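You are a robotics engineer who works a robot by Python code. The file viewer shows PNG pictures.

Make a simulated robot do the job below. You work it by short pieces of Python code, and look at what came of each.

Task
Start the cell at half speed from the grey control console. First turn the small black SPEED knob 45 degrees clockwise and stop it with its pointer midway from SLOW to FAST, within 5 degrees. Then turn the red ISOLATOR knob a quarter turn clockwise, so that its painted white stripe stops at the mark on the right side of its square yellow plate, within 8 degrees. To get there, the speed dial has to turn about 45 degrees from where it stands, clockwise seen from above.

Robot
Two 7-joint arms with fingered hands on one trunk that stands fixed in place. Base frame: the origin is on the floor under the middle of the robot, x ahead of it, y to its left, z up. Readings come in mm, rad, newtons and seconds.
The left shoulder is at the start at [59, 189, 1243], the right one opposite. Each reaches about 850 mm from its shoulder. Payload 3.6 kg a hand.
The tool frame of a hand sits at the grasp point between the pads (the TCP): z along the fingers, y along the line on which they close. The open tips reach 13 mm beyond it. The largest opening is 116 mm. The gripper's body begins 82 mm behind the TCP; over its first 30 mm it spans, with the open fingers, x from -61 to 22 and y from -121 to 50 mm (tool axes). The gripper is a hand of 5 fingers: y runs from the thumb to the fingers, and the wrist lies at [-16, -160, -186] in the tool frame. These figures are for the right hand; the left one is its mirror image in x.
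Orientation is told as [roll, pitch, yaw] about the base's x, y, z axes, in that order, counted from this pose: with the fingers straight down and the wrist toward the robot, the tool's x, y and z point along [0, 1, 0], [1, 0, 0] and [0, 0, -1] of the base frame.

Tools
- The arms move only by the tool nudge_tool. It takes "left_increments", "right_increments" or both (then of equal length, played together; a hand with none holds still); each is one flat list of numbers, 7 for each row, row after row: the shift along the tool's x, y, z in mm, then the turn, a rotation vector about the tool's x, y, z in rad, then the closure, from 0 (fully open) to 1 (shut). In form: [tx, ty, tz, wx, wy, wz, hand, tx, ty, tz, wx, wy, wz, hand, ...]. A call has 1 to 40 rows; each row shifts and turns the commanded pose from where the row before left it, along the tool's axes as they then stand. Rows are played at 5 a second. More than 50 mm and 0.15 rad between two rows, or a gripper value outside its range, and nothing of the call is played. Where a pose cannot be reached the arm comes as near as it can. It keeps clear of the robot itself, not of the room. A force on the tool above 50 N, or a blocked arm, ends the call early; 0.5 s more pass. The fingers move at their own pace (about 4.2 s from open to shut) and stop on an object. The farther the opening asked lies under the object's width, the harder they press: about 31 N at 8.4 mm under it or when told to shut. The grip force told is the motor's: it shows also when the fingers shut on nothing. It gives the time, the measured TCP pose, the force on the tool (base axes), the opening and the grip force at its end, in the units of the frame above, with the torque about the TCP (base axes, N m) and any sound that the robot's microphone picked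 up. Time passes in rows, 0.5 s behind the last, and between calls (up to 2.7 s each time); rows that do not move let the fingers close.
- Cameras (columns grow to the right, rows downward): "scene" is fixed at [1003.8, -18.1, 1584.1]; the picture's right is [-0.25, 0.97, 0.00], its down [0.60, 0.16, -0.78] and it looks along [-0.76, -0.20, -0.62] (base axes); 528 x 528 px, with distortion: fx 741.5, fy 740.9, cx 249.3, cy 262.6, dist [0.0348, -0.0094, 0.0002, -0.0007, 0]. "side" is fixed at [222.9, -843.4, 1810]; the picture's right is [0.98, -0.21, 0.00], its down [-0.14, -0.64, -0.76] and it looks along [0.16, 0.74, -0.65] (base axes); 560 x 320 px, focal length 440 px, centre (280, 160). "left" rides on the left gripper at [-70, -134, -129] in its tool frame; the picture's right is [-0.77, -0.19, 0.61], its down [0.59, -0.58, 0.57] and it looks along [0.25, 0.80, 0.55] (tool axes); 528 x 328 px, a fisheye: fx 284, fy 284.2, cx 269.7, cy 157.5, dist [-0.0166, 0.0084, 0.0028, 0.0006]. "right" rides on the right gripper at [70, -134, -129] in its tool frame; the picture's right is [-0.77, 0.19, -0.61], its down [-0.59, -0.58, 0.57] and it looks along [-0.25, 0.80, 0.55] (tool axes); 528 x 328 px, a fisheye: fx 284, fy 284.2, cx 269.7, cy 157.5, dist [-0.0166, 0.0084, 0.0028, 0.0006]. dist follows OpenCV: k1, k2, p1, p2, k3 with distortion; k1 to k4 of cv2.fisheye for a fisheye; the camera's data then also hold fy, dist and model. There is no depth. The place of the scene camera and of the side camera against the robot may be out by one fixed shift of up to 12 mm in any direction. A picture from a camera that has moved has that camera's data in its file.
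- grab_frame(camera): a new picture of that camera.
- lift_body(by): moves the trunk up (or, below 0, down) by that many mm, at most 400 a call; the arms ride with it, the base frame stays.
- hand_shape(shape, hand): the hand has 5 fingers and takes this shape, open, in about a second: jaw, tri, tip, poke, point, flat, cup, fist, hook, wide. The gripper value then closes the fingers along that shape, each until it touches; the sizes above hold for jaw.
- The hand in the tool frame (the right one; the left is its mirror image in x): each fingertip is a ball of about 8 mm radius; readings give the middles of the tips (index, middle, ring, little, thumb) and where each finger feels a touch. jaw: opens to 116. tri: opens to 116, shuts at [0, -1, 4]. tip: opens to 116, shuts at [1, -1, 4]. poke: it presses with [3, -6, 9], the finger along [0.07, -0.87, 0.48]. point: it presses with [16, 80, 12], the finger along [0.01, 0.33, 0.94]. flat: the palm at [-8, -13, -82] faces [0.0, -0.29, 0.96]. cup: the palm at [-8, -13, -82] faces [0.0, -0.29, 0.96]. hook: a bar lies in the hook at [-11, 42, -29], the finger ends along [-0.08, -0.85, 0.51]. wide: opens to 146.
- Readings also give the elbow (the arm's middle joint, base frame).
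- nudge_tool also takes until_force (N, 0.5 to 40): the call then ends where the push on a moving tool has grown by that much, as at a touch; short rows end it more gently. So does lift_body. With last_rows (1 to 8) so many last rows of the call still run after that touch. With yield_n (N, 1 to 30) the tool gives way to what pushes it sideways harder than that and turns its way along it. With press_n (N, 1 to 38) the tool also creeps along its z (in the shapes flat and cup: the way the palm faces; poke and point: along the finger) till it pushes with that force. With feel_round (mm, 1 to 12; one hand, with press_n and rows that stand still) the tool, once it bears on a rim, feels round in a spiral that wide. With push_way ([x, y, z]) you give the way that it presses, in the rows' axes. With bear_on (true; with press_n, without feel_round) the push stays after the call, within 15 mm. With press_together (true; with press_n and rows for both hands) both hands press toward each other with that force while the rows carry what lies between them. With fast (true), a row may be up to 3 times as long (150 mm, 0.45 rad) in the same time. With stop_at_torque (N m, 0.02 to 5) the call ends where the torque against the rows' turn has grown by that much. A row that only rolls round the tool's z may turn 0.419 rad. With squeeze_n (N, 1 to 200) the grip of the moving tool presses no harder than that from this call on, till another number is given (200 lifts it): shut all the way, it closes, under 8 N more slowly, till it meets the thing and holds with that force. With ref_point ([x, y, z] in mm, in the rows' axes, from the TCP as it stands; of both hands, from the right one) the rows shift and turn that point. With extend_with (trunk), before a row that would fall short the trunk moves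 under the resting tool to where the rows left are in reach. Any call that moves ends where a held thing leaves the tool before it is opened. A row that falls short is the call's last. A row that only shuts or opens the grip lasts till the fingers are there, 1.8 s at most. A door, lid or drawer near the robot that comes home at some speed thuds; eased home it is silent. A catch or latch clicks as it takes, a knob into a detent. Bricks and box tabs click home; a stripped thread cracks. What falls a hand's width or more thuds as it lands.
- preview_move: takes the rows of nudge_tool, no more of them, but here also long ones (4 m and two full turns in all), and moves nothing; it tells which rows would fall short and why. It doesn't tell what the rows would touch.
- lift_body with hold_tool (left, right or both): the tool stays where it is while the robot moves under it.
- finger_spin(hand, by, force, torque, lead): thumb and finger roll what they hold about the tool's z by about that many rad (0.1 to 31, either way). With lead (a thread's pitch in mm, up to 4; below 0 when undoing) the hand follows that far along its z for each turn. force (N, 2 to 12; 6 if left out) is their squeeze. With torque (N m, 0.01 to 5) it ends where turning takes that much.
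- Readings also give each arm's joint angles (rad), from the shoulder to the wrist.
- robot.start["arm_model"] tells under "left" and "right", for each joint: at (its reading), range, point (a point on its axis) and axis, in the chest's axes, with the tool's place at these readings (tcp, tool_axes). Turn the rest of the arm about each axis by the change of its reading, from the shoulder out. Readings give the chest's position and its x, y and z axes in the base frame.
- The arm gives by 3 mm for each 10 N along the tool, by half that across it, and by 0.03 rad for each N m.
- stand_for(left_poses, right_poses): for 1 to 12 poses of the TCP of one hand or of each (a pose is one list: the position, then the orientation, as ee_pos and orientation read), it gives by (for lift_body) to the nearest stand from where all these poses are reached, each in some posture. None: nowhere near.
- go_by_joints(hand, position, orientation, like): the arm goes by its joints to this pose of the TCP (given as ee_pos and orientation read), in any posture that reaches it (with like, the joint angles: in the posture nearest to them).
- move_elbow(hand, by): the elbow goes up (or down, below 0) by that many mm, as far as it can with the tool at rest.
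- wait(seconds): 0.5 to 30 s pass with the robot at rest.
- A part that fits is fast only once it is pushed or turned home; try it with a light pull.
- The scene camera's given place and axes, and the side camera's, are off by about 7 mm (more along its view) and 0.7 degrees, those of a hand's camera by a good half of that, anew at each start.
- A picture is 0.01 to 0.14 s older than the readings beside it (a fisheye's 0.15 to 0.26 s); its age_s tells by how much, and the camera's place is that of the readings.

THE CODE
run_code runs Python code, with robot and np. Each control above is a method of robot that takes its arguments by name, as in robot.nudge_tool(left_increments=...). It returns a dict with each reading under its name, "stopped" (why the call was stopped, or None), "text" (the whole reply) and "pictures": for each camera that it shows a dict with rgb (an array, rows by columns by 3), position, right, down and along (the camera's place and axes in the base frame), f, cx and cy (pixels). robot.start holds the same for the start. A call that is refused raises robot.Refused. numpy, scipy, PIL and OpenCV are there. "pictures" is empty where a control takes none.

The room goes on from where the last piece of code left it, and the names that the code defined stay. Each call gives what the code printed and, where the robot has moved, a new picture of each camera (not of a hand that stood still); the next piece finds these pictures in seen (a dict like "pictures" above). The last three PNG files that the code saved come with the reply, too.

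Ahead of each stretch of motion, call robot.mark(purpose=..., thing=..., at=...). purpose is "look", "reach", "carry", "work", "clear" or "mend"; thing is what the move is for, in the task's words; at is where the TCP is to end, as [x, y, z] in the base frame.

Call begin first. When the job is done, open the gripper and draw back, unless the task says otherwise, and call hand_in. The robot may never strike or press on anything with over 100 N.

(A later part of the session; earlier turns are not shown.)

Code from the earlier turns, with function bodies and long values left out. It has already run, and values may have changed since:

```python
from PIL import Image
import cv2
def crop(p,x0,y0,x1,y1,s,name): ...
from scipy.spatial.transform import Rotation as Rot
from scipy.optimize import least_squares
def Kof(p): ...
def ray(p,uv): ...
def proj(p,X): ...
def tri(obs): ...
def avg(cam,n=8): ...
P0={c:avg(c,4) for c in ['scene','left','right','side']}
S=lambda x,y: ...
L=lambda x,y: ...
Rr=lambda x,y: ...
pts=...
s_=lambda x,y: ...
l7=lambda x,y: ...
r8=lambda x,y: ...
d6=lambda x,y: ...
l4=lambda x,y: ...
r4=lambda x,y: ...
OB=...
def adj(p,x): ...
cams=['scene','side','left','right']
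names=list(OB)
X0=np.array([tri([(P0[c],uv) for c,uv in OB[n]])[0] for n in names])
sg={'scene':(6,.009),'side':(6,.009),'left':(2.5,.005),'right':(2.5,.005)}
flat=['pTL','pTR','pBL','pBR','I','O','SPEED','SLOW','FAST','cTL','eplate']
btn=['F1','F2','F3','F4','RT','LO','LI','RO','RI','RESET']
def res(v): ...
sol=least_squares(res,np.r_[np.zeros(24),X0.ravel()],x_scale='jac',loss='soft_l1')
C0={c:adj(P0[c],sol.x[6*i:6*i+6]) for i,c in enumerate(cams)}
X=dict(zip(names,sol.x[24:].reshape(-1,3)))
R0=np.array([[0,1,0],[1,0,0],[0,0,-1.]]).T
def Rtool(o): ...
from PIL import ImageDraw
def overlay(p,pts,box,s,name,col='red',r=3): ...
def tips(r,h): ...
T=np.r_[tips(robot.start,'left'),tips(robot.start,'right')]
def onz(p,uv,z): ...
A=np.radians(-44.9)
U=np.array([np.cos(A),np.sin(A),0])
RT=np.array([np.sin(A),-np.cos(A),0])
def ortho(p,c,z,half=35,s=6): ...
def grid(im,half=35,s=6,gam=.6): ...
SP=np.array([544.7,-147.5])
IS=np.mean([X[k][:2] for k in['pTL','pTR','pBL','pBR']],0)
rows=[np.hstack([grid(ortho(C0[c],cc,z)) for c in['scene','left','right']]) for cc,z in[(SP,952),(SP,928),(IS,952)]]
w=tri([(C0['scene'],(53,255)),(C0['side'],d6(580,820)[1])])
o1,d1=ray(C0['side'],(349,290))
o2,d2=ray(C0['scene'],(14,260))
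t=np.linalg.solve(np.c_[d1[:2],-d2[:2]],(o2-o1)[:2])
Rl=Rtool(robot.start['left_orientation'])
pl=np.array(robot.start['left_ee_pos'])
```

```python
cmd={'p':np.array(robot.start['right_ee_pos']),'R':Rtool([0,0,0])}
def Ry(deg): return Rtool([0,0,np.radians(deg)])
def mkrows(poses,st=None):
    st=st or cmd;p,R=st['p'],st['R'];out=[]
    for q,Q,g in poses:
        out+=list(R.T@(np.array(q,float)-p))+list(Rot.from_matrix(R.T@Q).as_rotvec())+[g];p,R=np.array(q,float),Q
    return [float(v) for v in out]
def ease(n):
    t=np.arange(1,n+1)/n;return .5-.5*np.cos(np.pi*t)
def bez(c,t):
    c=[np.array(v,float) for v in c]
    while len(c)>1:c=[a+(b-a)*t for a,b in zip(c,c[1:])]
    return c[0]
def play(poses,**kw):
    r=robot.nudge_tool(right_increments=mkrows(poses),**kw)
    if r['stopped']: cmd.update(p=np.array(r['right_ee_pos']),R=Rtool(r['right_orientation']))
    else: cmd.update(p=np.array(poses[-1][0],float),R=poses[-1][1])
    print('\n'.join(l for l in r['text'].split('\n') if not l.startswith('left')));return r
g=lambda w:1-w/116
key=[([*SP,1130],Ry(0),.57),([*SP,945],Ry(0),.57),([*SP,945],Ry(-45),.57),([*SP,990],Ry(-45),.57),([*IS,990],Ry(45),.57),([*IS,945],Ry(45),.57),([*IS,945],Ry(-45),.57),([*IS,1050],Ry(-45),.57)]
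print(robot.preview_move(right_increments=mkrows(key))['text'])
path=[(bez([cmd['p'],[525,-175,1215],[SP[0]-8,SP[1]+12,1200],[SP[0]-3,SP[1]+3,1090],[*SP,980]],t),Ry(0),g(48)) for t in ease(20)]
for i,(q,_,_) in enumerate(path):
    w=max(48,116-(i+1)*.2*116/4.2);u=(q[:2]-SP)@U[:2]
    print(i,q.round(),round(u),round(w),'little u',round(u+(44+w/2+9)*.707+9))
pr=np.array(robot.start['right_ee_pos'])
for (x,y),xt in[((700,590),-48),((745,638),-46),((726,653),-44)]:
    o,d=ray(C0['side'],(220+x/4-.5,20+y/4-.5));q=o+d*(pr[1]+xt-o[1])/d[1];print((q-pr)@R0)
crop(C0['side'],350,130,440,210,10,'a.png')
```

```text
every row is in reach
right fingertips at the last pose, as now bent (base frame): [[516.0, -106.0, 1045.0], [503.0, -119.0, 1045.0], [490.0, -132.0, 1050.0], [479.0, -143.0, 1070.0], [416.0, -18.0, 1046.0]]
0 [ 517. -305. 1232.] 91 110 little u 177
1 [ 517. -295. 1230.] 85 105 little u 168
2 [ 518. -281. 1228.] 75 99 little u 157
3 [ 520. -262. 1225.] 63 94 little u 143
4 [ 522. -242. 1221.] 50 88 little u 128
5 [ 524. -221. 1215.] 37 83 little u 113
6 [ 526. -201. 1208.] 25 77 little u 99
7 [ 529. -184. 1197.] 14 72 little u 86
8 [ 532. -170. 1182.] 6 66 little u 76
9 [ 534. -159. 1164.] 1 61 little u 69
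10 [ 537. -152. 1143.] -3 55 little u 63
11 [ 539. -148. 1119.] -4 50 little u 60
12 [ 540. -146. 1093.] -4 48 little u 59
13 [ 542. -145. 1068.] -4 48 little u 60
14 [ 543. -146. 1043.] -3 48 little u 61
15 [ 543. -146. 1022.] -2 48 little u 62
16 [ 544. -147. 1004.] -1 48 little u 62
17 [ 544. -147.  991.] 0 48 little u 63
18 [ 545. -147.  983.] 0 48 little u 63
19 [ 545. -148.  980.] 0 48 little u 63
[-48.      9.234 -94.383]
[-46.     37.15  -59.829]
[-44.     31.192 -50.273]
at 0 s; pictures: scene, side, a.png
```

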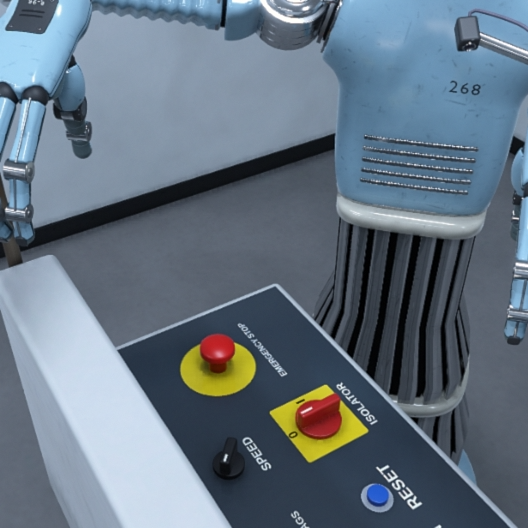

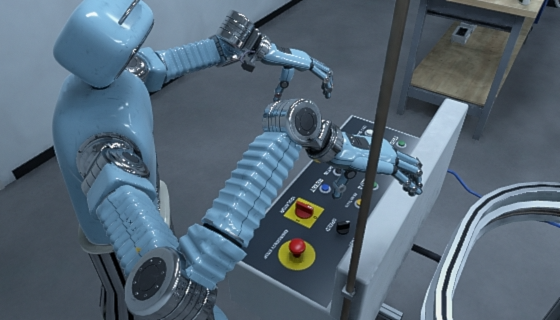

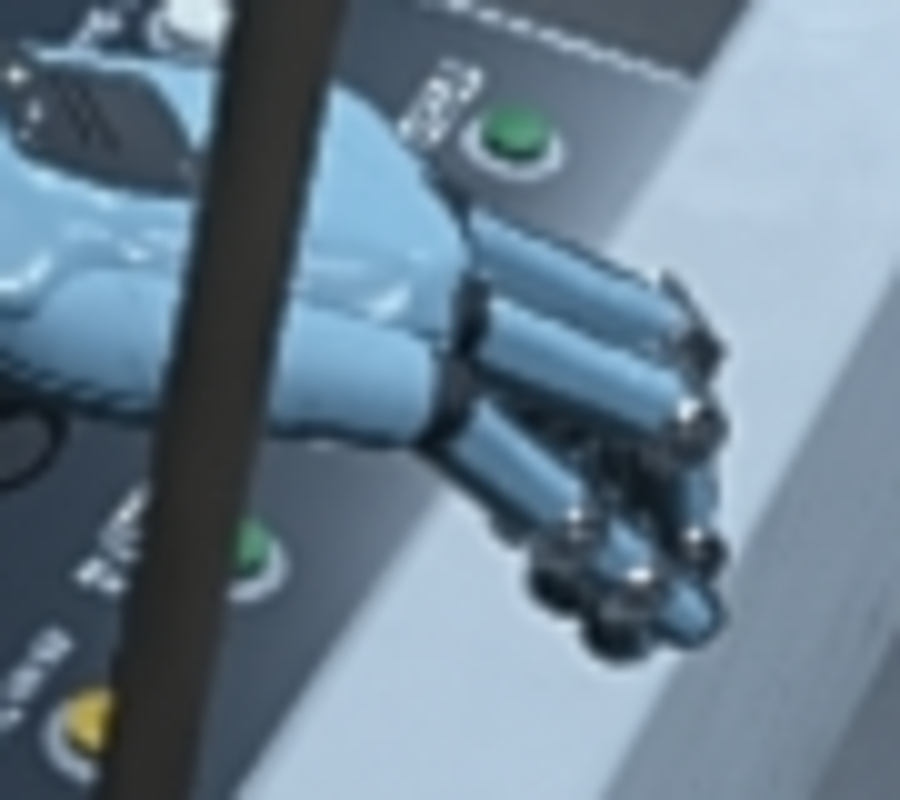

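```python
robot.mark(purpose='reach',thing='small black SPEED knob',at=[float(SP[0]),float(SP[1]),980])
r=play(path)
P1={c:avg(c,4) for c in ['scene','left','right','side']}
crop(P1['scene'],120,300,400,528,4,'a.png')
crop(P1['left'],408,65,528,215,7,'b.png')
crop(P1['right'],150,130,380,328,5,'c.png')
```

```text
time: 4.5
right_ee_pos: [546.5, -147.8, 980.2]
right_orientation: [0.002, 0.002, 0.0]
right_force: [0.6, -0.1, -0.7]
right_moment: [-0.03, 0.01, 0.03]
right_grip_width: 48.2
right_grip_force: 0.0
right_shape: jaw
right_fingertips: [[9.1, 31.9, 4.3], [-9.8, 32.2, 5.0], [-27.7, 32.7, -0.1], [-44.4, 35.0, -16.2], [-1.4, -33.0, 4.9]]
right_joint angles: [0.869, 1.035, -0.867, 2.142, -2.637, 1.356, -1.92]
right_elbow: [249.2, -418.2, 1141.9]
right joints allow a turn about the tool's z of: [2.094, -0.698]
trunk travel left (down, up): [-425.0, 337.0]
chest position: [18.5, 1.3, 1232.8]
chest axes: [[0.998, 0.0, -0.0637], [0.0, 1.0, 0.0], [0.0637, 0.0, 0.998]]
at 4 s; pictures: scene, right, side, a.png, b.png, c.png
```

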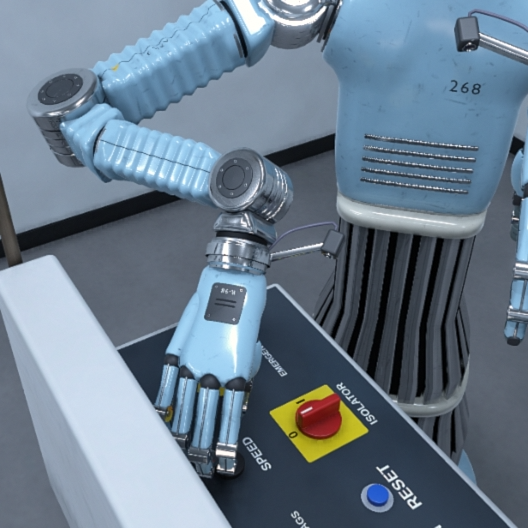

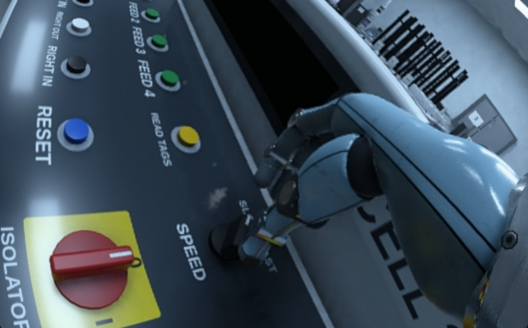

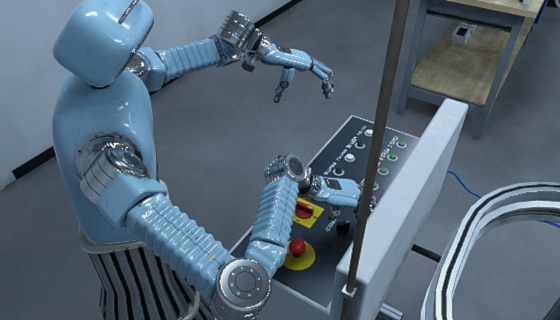

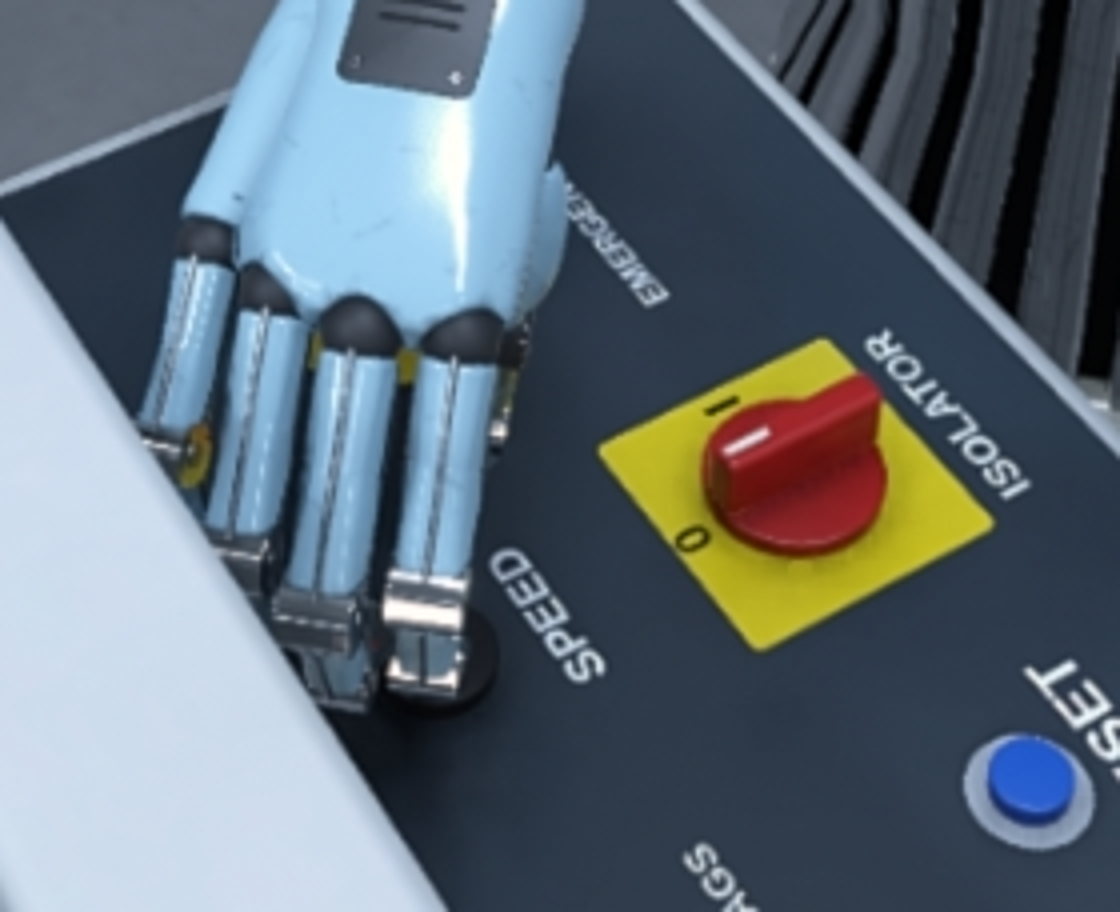

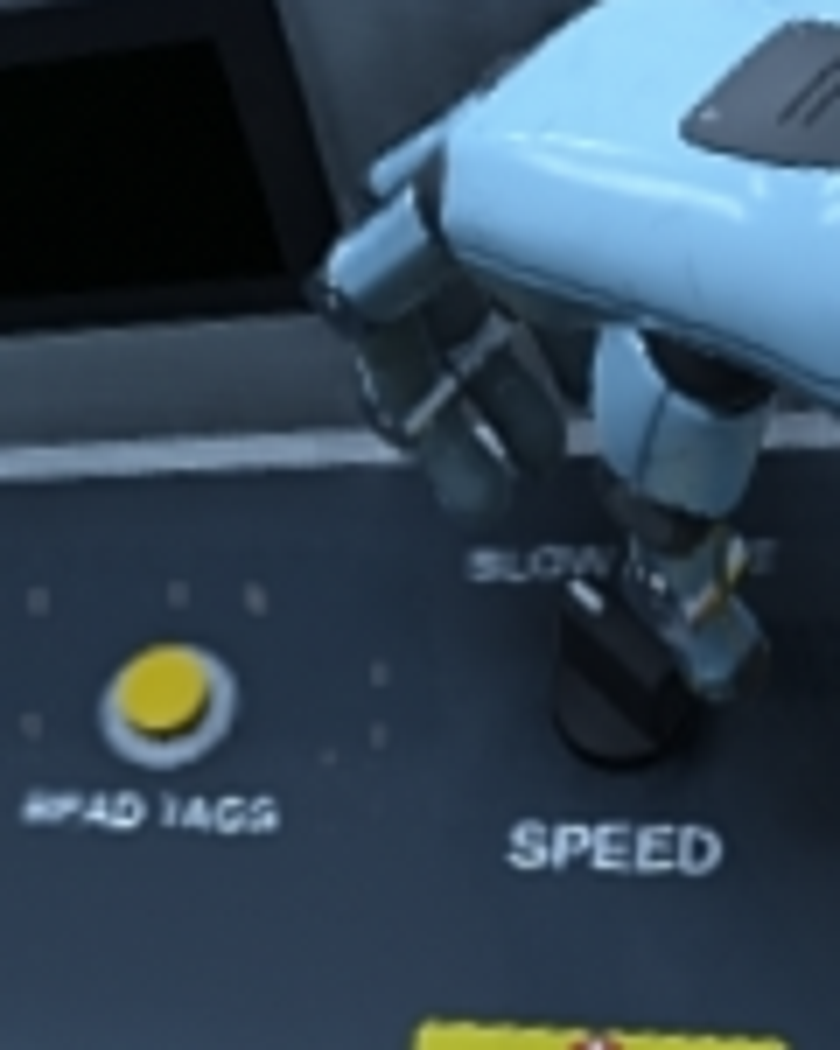

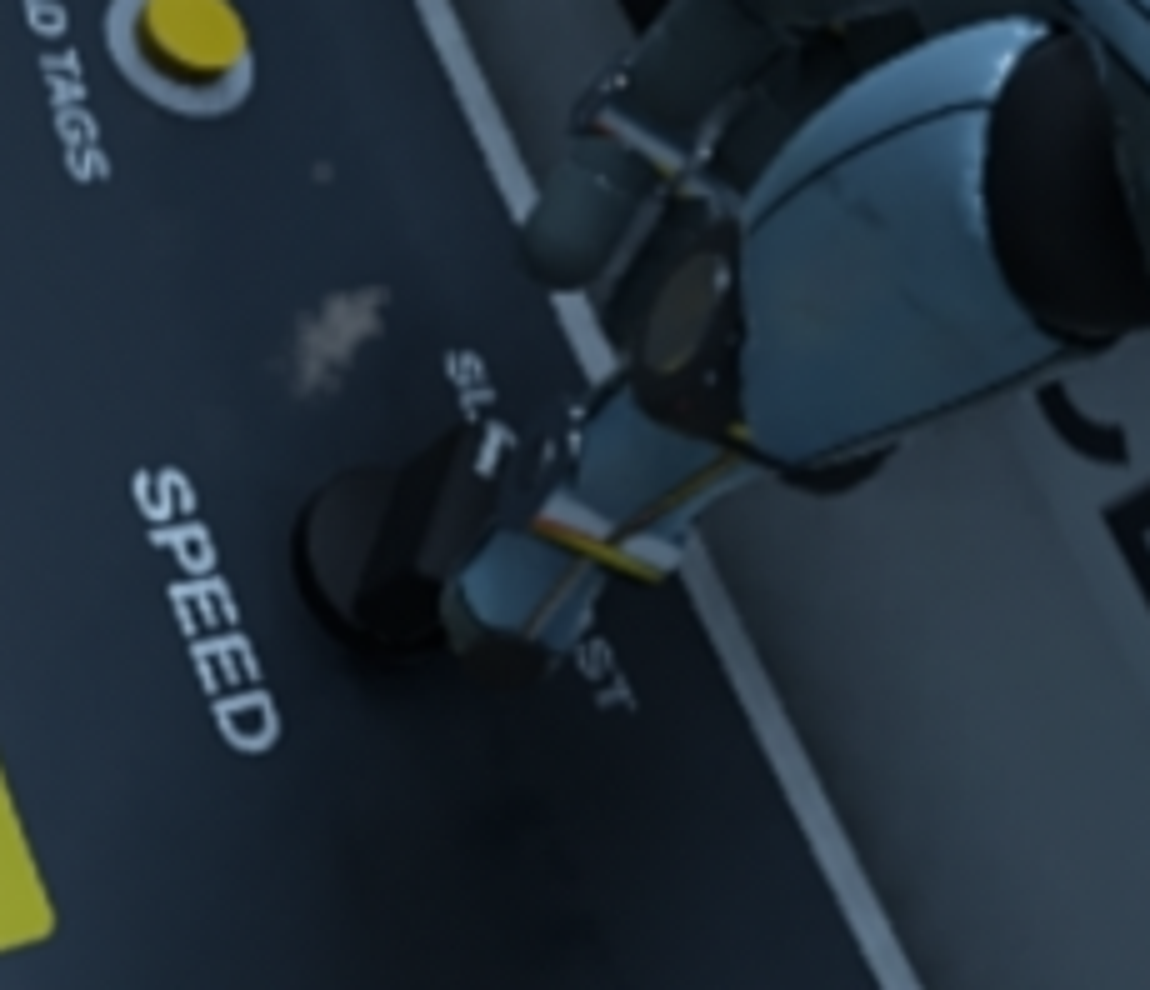

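```python
def camR(p): return np.c_[p['right'],p['down'],p['along']]
def fix(p,c):
    if c in('scene','side'):
        q=dict(C0[c]);q['rgb']=p['rgb'];return q
    B0=camR(P0[c]);dp=np.linalg.solve(B0,C0[c]['position']-P0[c]['position']);dR=np.linalg.solve(B0,camR(C0[c]))
    B=camR(p);q=dict(p);q['position']=p['position']+B@dp;N=B@dR;q['right'],q['down'],q['along']=N.T;return q
T=tips(r,'right');PT=np.r_[np.array(list(X.values())),T]
overlay(fix(P1['right'],'right'),PT,(0,0,328,328),4,'a.png',col='lime',r=2)
overlay(fix(P1['left'],'left'),PT,(388,85,528,295),6,'b.png',col='lime',r=2)
print(P1['left']['position'],P0['left']['position'])
```

```text
[ 356.6   23.5 1314.7] [ 356.2   23.5 1314.9]
at 4 s; pictures: a.png, b.png
```

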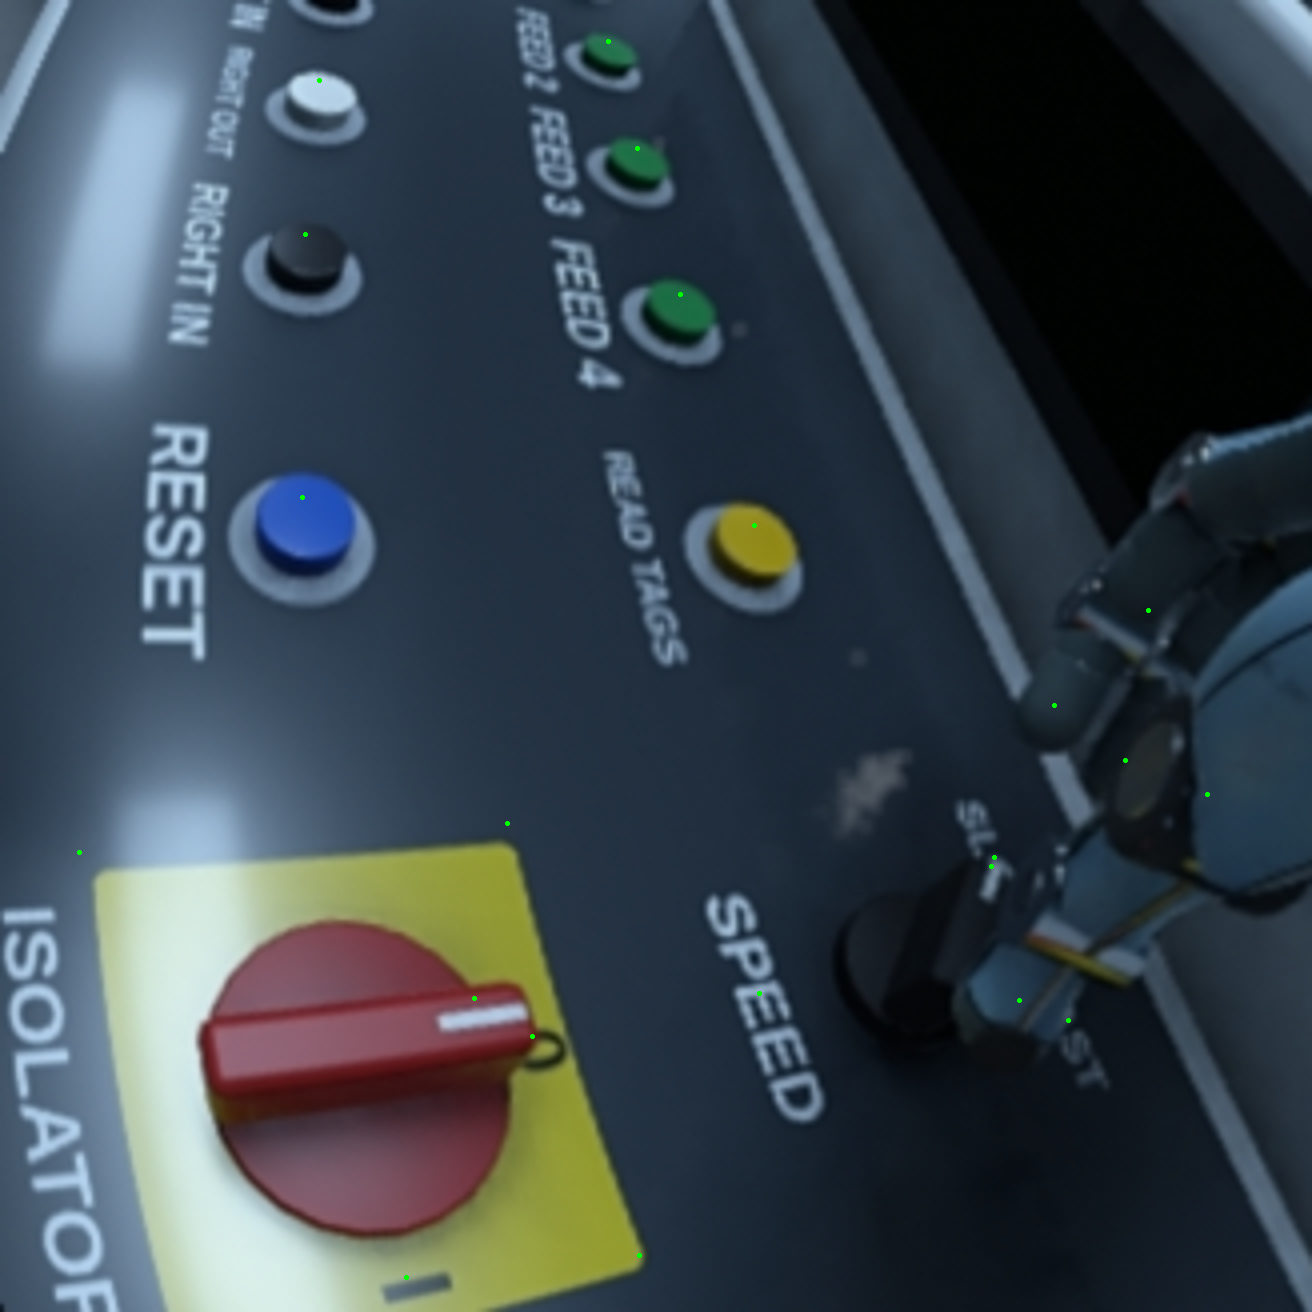

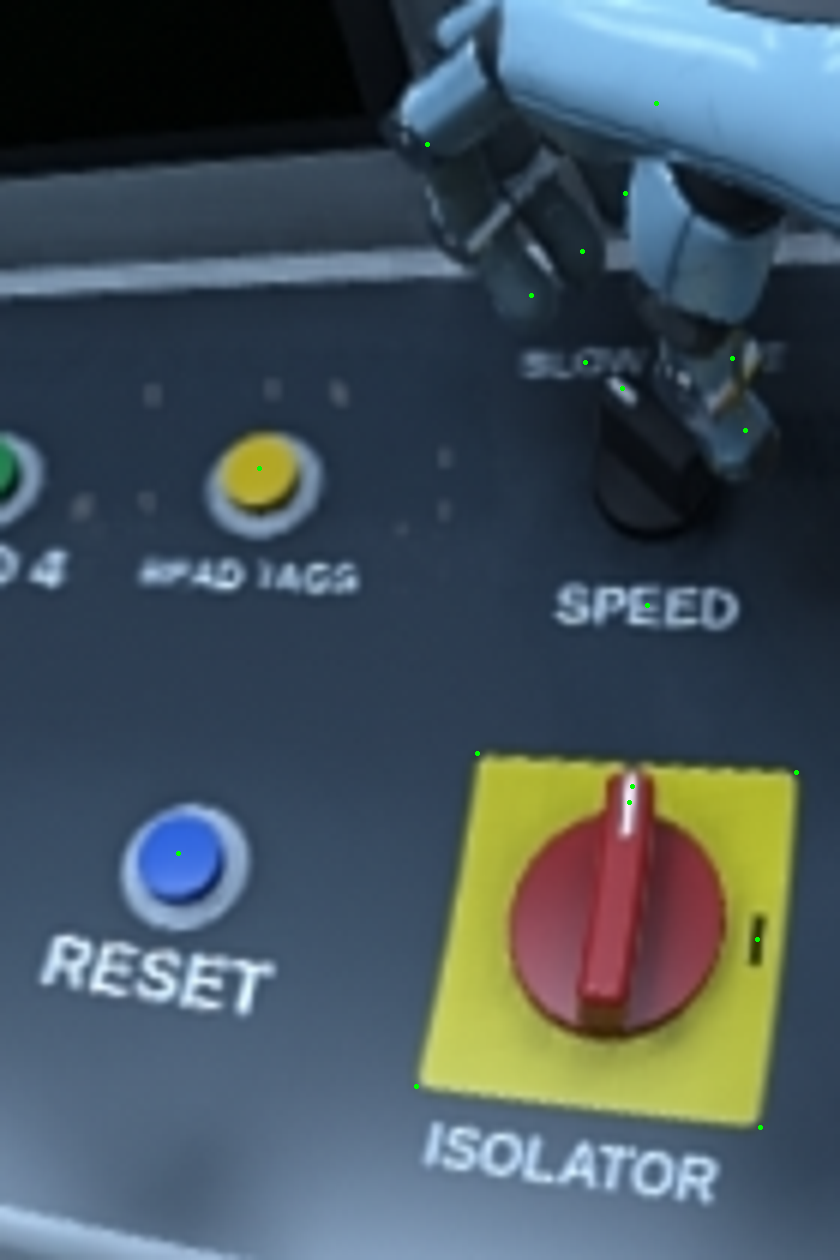

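```python
q4=lambda x,y:('right1',(x/4-.5,y/4-.5))
new={'pTL':q4(514,841),'pBL':q4(92,871),'pTR':q4(648,1268),'isoS':q4(482,1018),'I':q4(417,1287),'RESET':q4(305,517),'RT':q4(755,539),'F4':q4(680,307),'F3':q4(637,160),'F2':q4(609,50),'RI':q4(307,250),'RO':q4(322,93),'SPEED':q4(765,1009),'spS':q4(993,882)}
for k,v in new.items():OB[k].append(v)
T0=tips(robot.start,'right');T1=tips(r,'right');TL=tips(robot.start,'left')
known=[('right1',(1052/4-.5,716/4-.5),T1[0],1.5),('left',(388+527/6-.5,85+302/6-.5),T1[0],1.2),('left',(388+580/6-.5,85+260/6-.5),T1[1],1.5),('scene',(50/2-.5,471/2-.5),T0[0],2.5),('scene',(164/2-.5,300/2-.5),T0[4],2.5)]
def views(v):
    global C0
    C0={c:adj(P0[c],v[6*i:6*i+6]) for i,c in enumerate(cams)};C=dict(C0)
    C['right1']=adj(fix(P1['right'],'right'),v[24:30]);C['right']=adj(C0['right'],v[30:36]);return C
def res(v):
    C=views(v);X=dict(zip(names,v[36:].reshape(-1,3)));r=[]
    for i,c in enumerate(cams): r+=list(v[6*i:6*i+3]/sg[c][0])+list(v[6*i+3:6*i+6]/sg[c][1])
    r+=list(v[24:27]/.5)+list(v[27:30]/.002)+list(v[30:33]/.8)+list(v[33:36]/.002)
    for n in names:
        for c,uv in OB[n]: r+=list((proj(C[c],X[n])[0]-uv)/(1.2 if n[0]=='e' else .4))
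    for c,uv,Y,s in known: r+=list((proj(C[c],Y)[0]-uv)/s)
    for g_ in(flat,btn):
        z=np.array([X[n][2] for n in g_]);r+=list((z-z.mean())/.5)
    return np.array(r)
sol2=least_squares(res,np.r_[sol.x[:24],np.zeros(12),sol.x[24:]],x_scale='jac')
print(sol2.cost,len(sol2.fun));print(sol2.x[:36].reshape(6,6))
C=views(sol2.x);Xo=X;X=dict(zip(names,sol2.x[36:].reshape(-1,3)))
for n in names[:11]+['RT','RESET','estop','sBR']:print(n,X[n].round(1),(X[n]-Xo[n]).round(1))
for c,uv,Y,s in known:print(c,proj(C[c],Y)[0]-uv)
for a,b in[('F1','RT'),('LO','RESET'),('pTL','pTR'),('pBL','pBR')]:
    d=X[a]-X[b];print(a,b,np.degrees(np.arctan2(d[1],d[0])))
SP2=SP+(X['spS']-Xo['spS'])[:2];IS=np.mean([X[k][:2] for k in['pTL','pTR','pBL','pBR']],0);ZT=X['isoS'][2];print(SP2,IS,ZT)
rows=[np.hstack([grid(ortho(C[c],cc,z)) for c in['scene','left','right1']]) for cc,z in[(SP2,ZT),(SP2,ZT-25),(IS,ZT)]]
Image.fromarray(np.vstack(rows)).save('a.png')
```

```text
21.263598616101 245
[[-0.198  7.783 -3.899 -0.005 -0.007 -0.015]
 [ 1.699  0.692 -2.909 -0.006 -0.003 -0.001]
 [ 1.089 -0.779 -2.806 -0.004  0.     0.003]
 [-0.222  0.332  4.144 -0.001  0.001 -0.   ]
 [ 0.132  0.322  0.299  0.001 -0.001 -0.   ]
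 [-0.36  -0.789 -0.343 -0.002  0.001  0.   ]]
pTL [521.  -67.1 920.5] [ 0.4 -1.7 -1.2]
pTR [ 463.2 -124.4  920.6] [ 0.4 -1.8 -1.1]
pBL [463.3 -10.4 920.5] [ 0.7 -1.9 -1.3]
pBR [405.5 -67.7 920.7] [ 0.5 -1.8 -1.3]
isoS [475.6 -79.6 950.7] [ 0.3 -1.5 -1.4]
spS [ 556.  -148.7  951.1] [ 0.3 -1.6 -1. ]
I [439.7 -91.9 920.6] [ 0.8 -1.6 -1.1]
O [488.1 -91.4 920.5] [ 0.3 -1.7 -1.2]
SPEED [ 521.4 -124.8  920.4] [ 0.4 -1.8 -1.1]
SLOW [ 586.8 -161.8  920.5] [ 0.7 -1.7 -1.2]
FAST [ 556.9 -192.   920.6] [ 0.7 -1.8 -1.2]
RT [623.7 -70.4 927.2] [ 0.8 -1.2 -1.6]
RESET [545.2   7.1 927.2] [ 0.1 -1.6 -1.7]
estop [ 410.4 -198.4  955.1] [ 0.3 -1.6 -1.3]
sBR [ 644.2 -160.8  965. ] [ 0.8 -1.5 -1.1]
right1 [-0.096  0.142]
left [ 0.126 -0.668]
left [-0.179 -1.08 ]
scene [1.994 0.868]
scene [0.973 0.573]
F1 RT 45.17280896495925
LO RESET 45.17907265262652
pTL pTR 44.77040088148732
pBL pBR 44.770517321067395
[ 545.037 -149.064] [463.243 -67.405] 950.6881076865689
at 4 s; pictures: a.png
```

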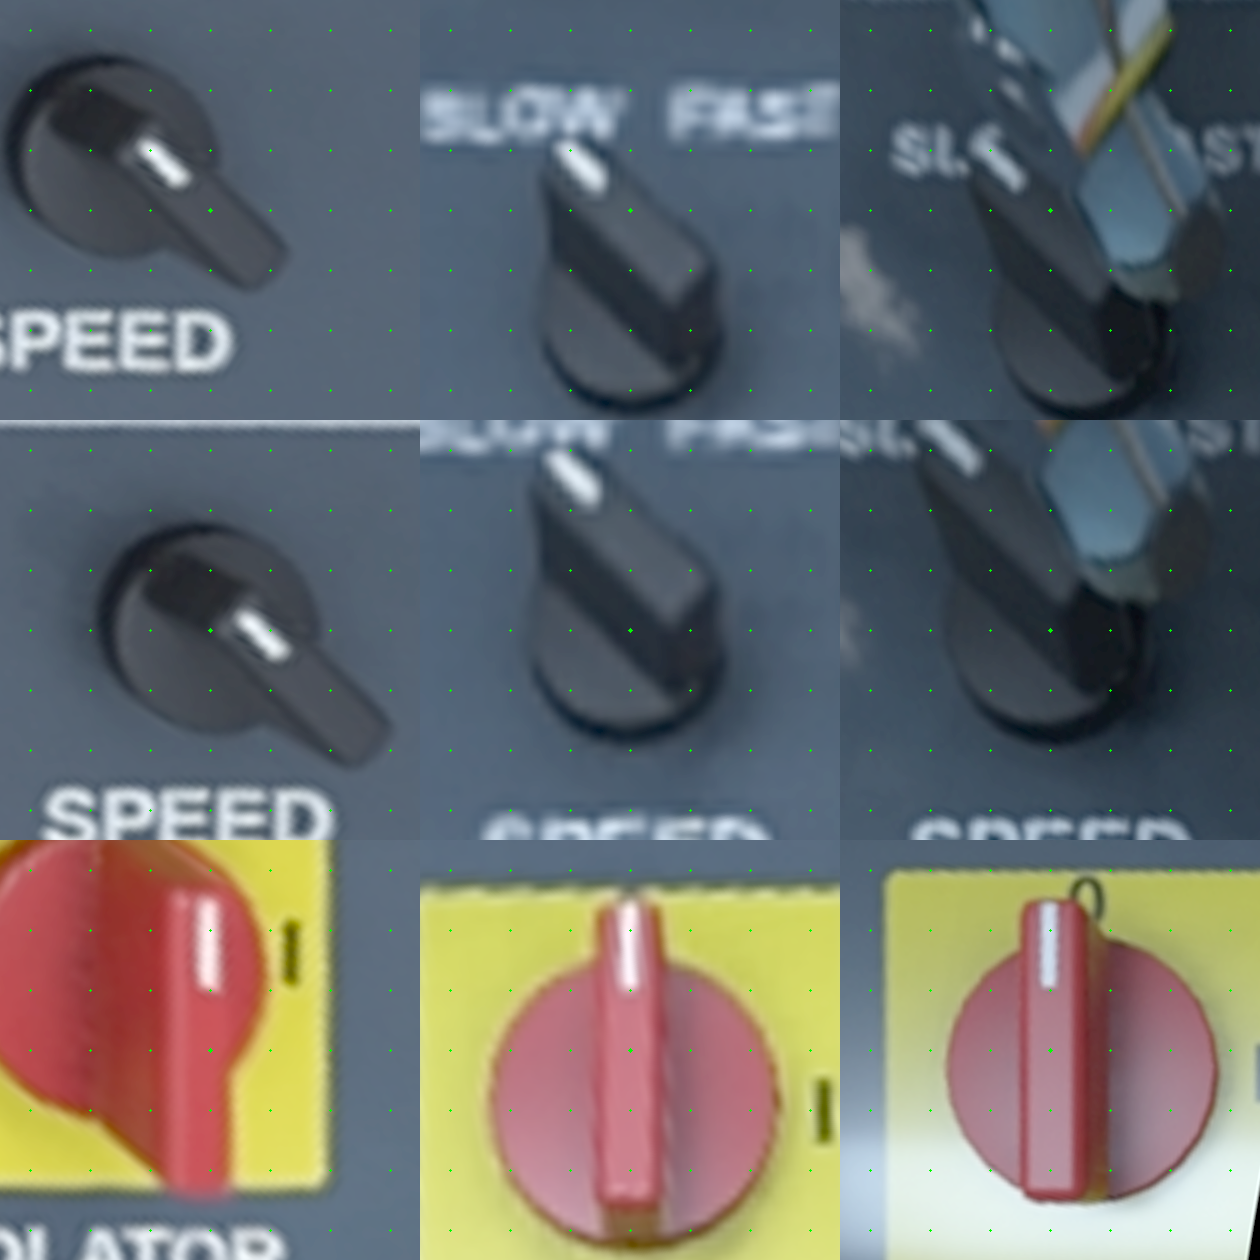

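```python
SP=SP2;cmd['p']=np.array(r['right_ee_pos'])
G=np.array([SP[0]+.4,SP[1]+.7,944.]);p0=cmd['p'].copy()
robot.mark(purpose='reach',thing='small black SPEED knob',at=G.tolist())
r=play([(p0+(G-p0)*t,Ry(0),g(48)) for t in ease(6)]+[(G,Ry(0),1.0)],squeeze_n=15)
def look(cc,n=4,half=35):
    Q={c:fix(avg(c,n),c) for c in['scene','left','right']}
    Image.fromarray(np.hstack([grid(ortho(Q[c],cc,ZT)) for c in Q])).save('a.png');return Q
Q=look(SP)
```

```text
time: 7.5
right_ee_pos: [544.1, -146.0, 943.8]
right_orientation: [0.002, 0.0, 0.002]
right_force: [-2.8, -0.8, -0.2]
right_moment: [-0.02, -0.12, 0.02]
right_grip_width: 31.1
right_grip_force: 14.6
right_shape: jaw
right_fingertips: [[8.2, 21.3, 4.3], [-10.5, 23.3, 3.9], [-27.2, 16.8, 0.3], [-44.9, 20.1, -15.9], [0.4, -26.2, 3.8]]
right_touch: [[4.9, 18.5, 4.0], [-7.3, 18.3, 4.3], -, -, [2.4, -16.0, -6.2]]
right_joint angles: [0.808, 1.011, -0.913, 2.108, -2.73, 1.297, -1.899]
right_elbow: [240.4, -417.5, 1122.2]
right joints allow a turn about the tool's z of: [2.094, -0.698]
trunk travel left (down, up): [-425.0, 337.0]
chest position: [18.1, 1.2, 1232.8]
chest axes: [[0.998, 0.0, -0.0634], [0.0, 1.0, 0.0], [0.0634, 0.0, 0.998]]
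at 8 s; pictures: scene, right, side, a.png
```

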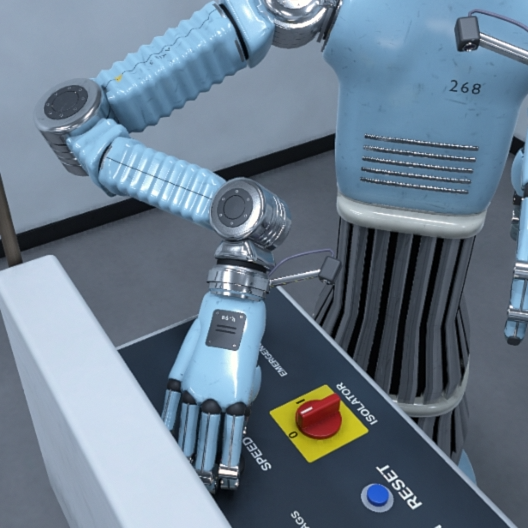

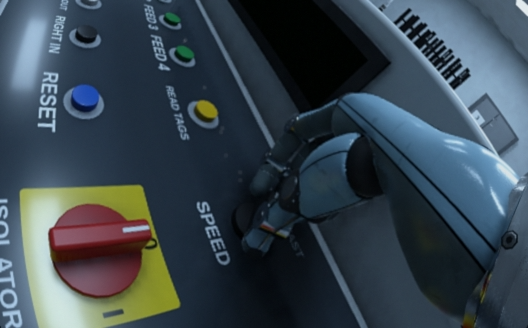

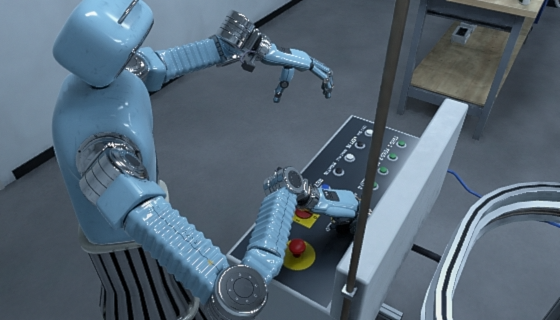

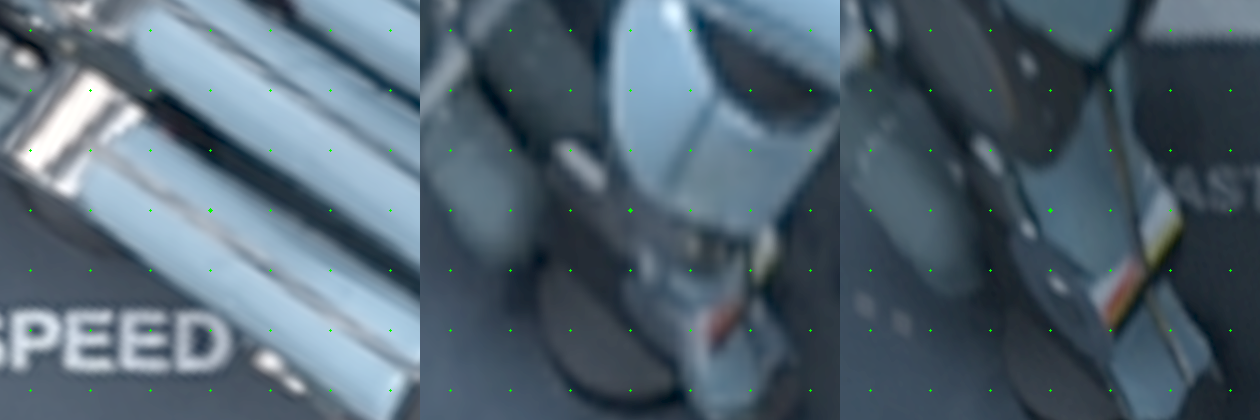

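```python
def turn(c_tool,deg,n,grip=1.0):
    p,R=cmd['p'],cmd['R'];c=p+R@np.array(c_tool,float);o=[]
    for t in ease(n):
        Z=Rot.from_euler('z',-deg*t,degrees=True).as_matrix();o.append((c+Z@(p-c),Z@R,grip))
    return o
robot.mark(purpose='work',thing='small black SPEED knob',at=G.tolist())
r=play(turn([-1.2,.7,0],45,10),stop_at_torque=0.8)
Q=look(SP)
crop(Q['left'],448,115,528,205,10,'b.png');crop(Q['right'],200,150,320,280,8,'c.png')
```

```text
time: 9.9
right_ee_pos: [544.1, -146.7, 944.5]
right_orientation: [0.004, -0.005, -0.787]
right_force: [-2.9, 2.7, 0.2]
right_moment: [-0.1, -0.08, 0.02]
right_grip_width: 25.4
right_grip_force: 14.9
right_shape: jaw
right_fingertips: [[8.0, 20.5, 4.8], [-10.5, 23.3, 3.9], [-27.2, 16.8, 0.3], [-43.7, 18.8, -16.0], [-0.6, -25.7, 4.5]]
right_touch: [[3.2, 18.2, 5.3], [-9.2, 17.3, 4.0], -, -, [1.1, -15.6, -6.2]]
right_joint angles: [1.121, 0.705, -1.166, 1.864, -2.672, 1.969, -1.185]
right_elbow: [325.0, -319.7, 1138.0]
right joints allow a turn about the tool's z of: [1.222, -1.396]
trunk travel left (down, up): [-425.0, 337.0]
chest position: [18.7, 1.4, 1231.9]
chest axes: [[0.9979, 0.0, -0.0641], [-0.0001, 1.0, -0.0004], [0.0641, 0.0004, 0.9979]]
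at 10 s; pictures: scene, right, side, a.png, b.png, c.png
```

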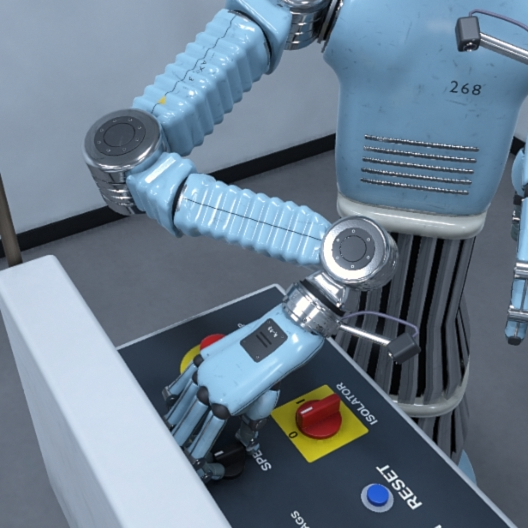

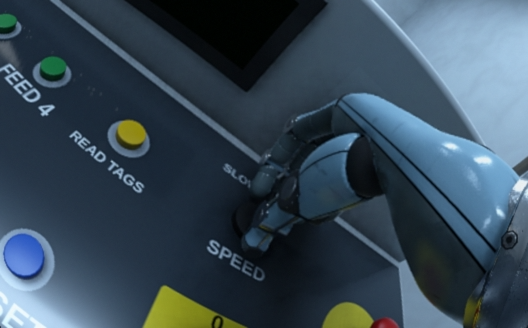

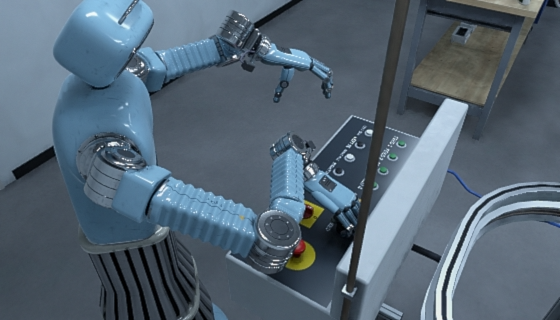

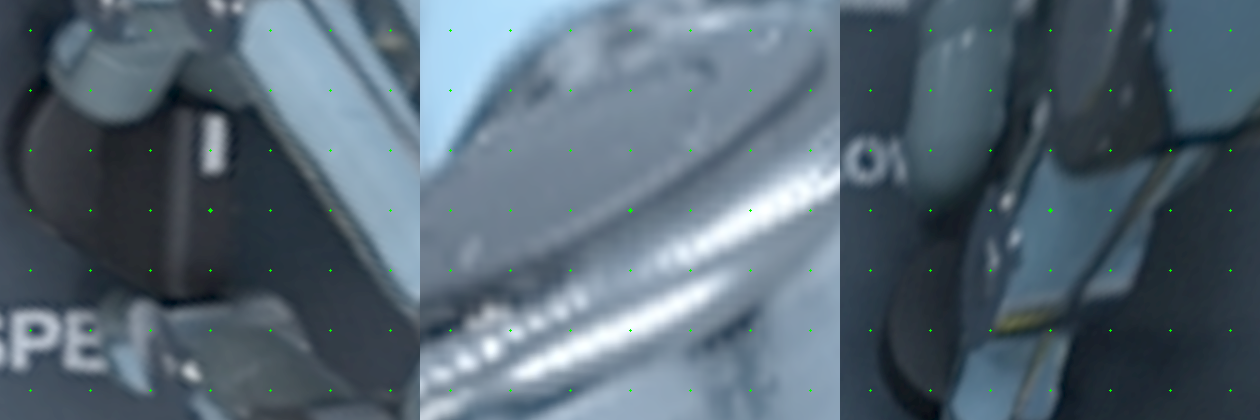

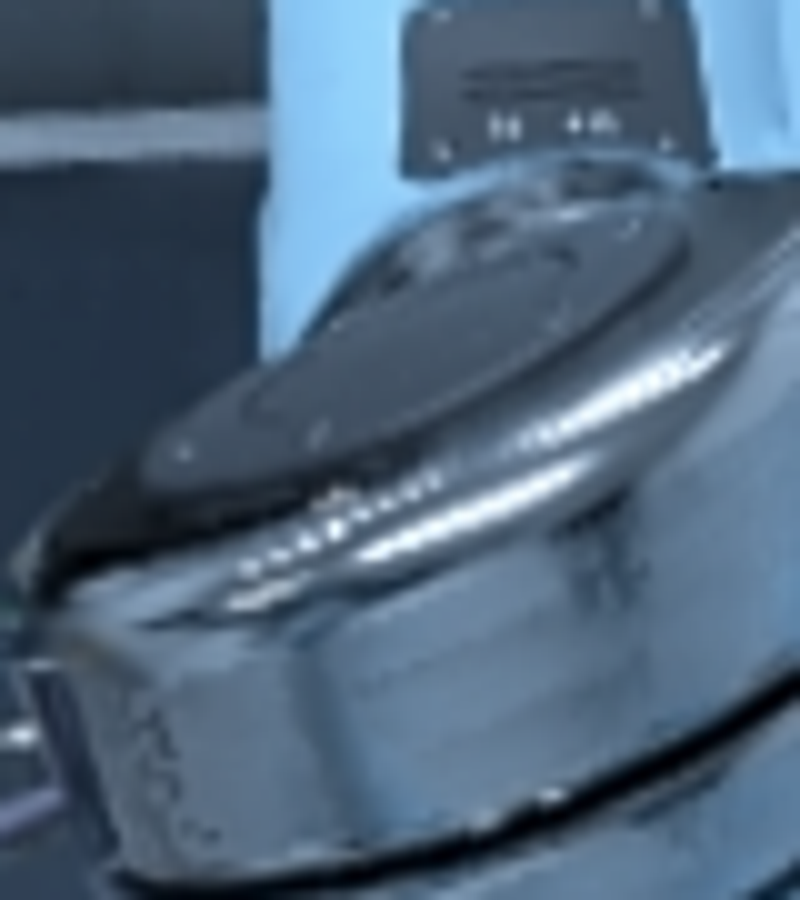

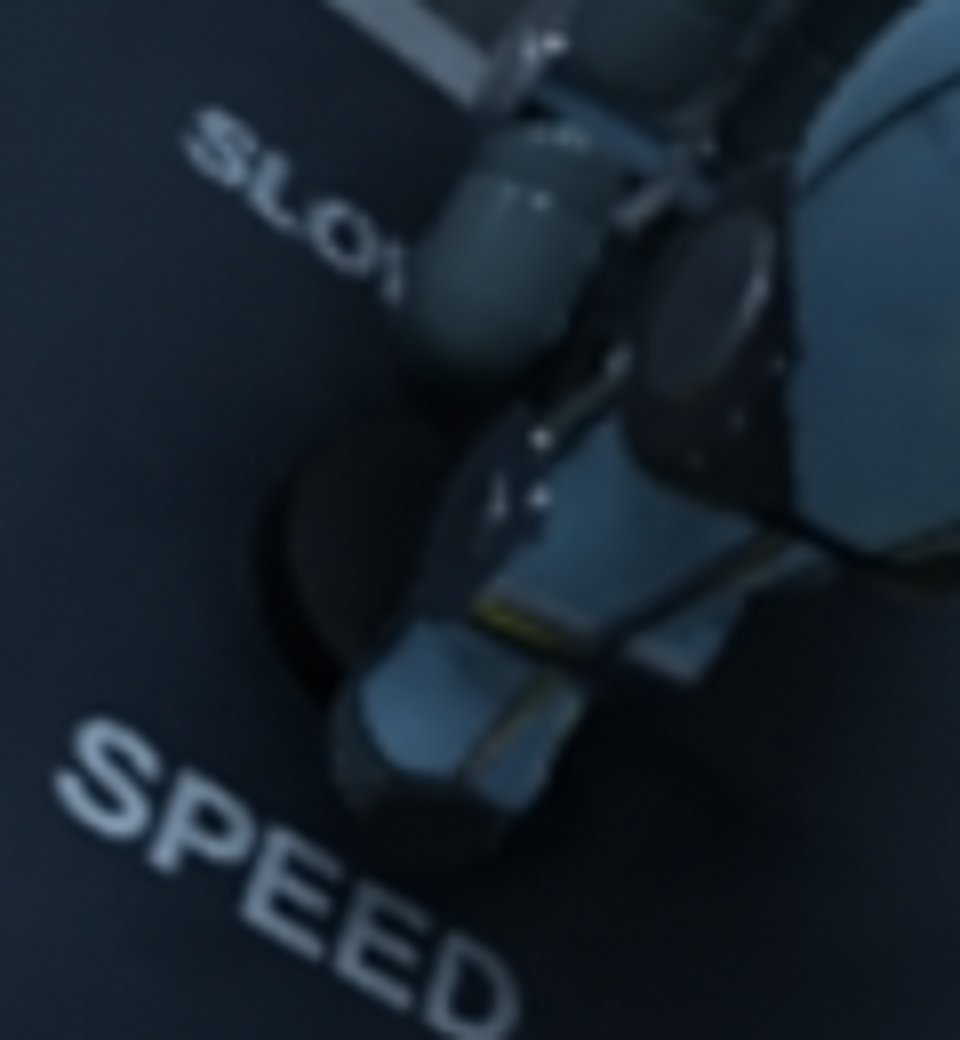

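```python
from scipy import ndimage as ndi
def stripe(p,cc,rad,s=12,half=30):
    im=ortho(p,cc,ZT,half,s).astype(float).min(2);n=im.shape[0];gx=(np.arange(n)+.5)/s-half;a,b=np.meshgrid(gx,-gx)
    m=(np.hypot(a-rad[0],b-rad[1])<rad[2]);th=.55*im[m].max();w=np.clip(im-th,0,None)*m
    ca,cb=(w*a).sum()/w.sum(),(w*b).sum()/w.sum();cov=np.cov(np.c_[a.ravel(),b.ravel()].T,aweights=w.ravel());e=np.linalg.eigh(cov)[1][:,1];e=e*np.sign(e@[ca,cb])
    return round(ca,2),round(cb,2),round(np.degrees(np.arctan2(ca,cb)),1),round(np.degrees(np.arctan2(*e)),1)
Qs=fix(avg('scene',16),'scene')
print('start',stripe(C['scene'],SP,(-8,8,7)));print('iso',stripe(C['scene'],IS,(0,17,10)));print('now',stripe(Qs,SP,(0,11,6.5)))
s=12;im=ortho(Qs,SP,ZT,25,s).astype(float).mean(2);gx=(np.arange(600)+.5)/s-25
def edge(im,lo,hi,b0,b1,sgn):
    D=ndi.gaussian_filter(im,(6,4),order=(0,1))*sgn;o=[]
    for j in range(600):
        if b0<-gx[j]<b1:
            m=(gx>lo)&(gx<hi);o.append((-gx[j],gx[m][np.argmax(D[j,m])]))
    o=np.array(o);k=np.polyfit(o[:,0],o[:,1],1);return np.degrees(np.arctan(k[0])),k[1]
print(edge(im,-9,-4,-11,13,1),edge(im,-6,-2,-11,5,-1))
Image.fromarray(np.clip(ortho(Qs,SP,ZT,35,12).astype(float)*5,0,255).astype(np.uint8)).save('a.png')
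```

```text
start (np.float64(-7.75), np.float64(7.81), np.float64(-44.8), np.float64(-45.2))
iso (np.float64(-0.27), np.float64(17.37), np.float64(-0.9), np.float64(-0.2))
now (np.float64(0.71), np.float64(10.72), np.float64(3.8), np.float64(4.3))
(np.float64(3.6008041738694803), np.float64(-6.391053758303895)) (np.float64(3.648370303929559), np.float64(-3.6390083133456606))
at 10 s; pictures: a.png
```

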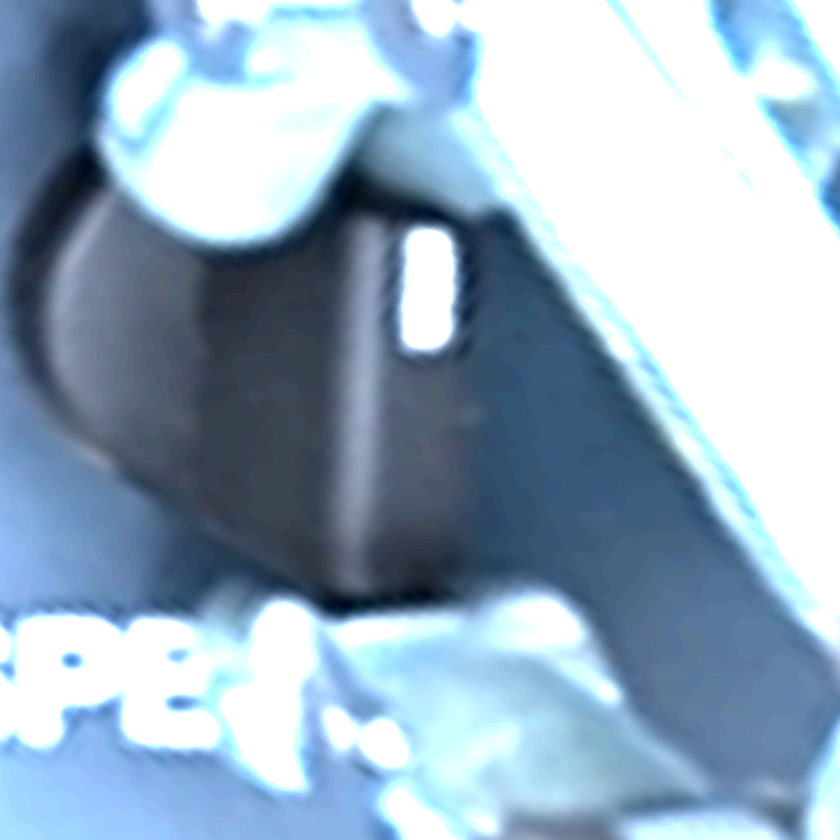

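```python
robot.mark(purpose='work',thing='small black SPEED knob',at=G.tolist())
r=play(turn([-1.2,.7,0],-3.7,3))
Qs=fix(avg('scene',10),'scene')
print('now',stripe(Qs,SP,(0,11,6.5)));im=ortho(Qs,SP,ZT,25,12).astype(float).mean(2);print(edge(im,-9,-4,-11,13,1),edge(im,-6,-2,-11,5,-1))
Image.fromarray(grid(ortho(Qs,SP,ZT))).save('a.png')
```

```text
time: 10.8
right_ee_pos: [545.4, -145.8, 944.2]
right_orientation: [0.003, -0.005, -0.726]
right_force: [-3.1, 4.0, 0.4]
right_moment: [-0.1, -0.09, -0.02]
right_grip_width: 24.1
right_grip_force: 14.8
right_shape: jaw
right_fingertips: [[7.8, 17.7, 4.0], [-9.4, 22.6, 5.9], [-27.2, 16.8, 0.3], [-43.7, 18.8, -16.0], [0.8, -23.8, 4.3]]
right_touch: [[2.1, 16.6, 3.8], [-10.7, 17.6, 4.5], -, -, [0.5, -14.6, -6.3]]
right_joint angles: [1.173, 0.754, -1.248, 1.899, -2.623, 1.897, -1.159]
right_elbow: [326.0, -325.8, 1158.2]
right joints allow a turn about the tool's z of: [1.396, -1.396]
trunk travel left (down, up): [-425.0, 337.0]
chest position: [19.7, -0.3, 1233.0]
chest axes: [[0.998, 0.0004, -0.0636], [-0.0004, 1.0, -0.0006], [0.0636, 0.0007, 0.998]]
now (np.float64(0.84), np.float64(10.77), np.float64(4.4), np.float64(6.0))
(np.float64(4.668929255562526), np.float64(-6.506437556291448)) (np.float64(4.66733200905966), np.float64(-3.6443999925964583))
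at 11 s; pictures: scene, right, side, a.png
```

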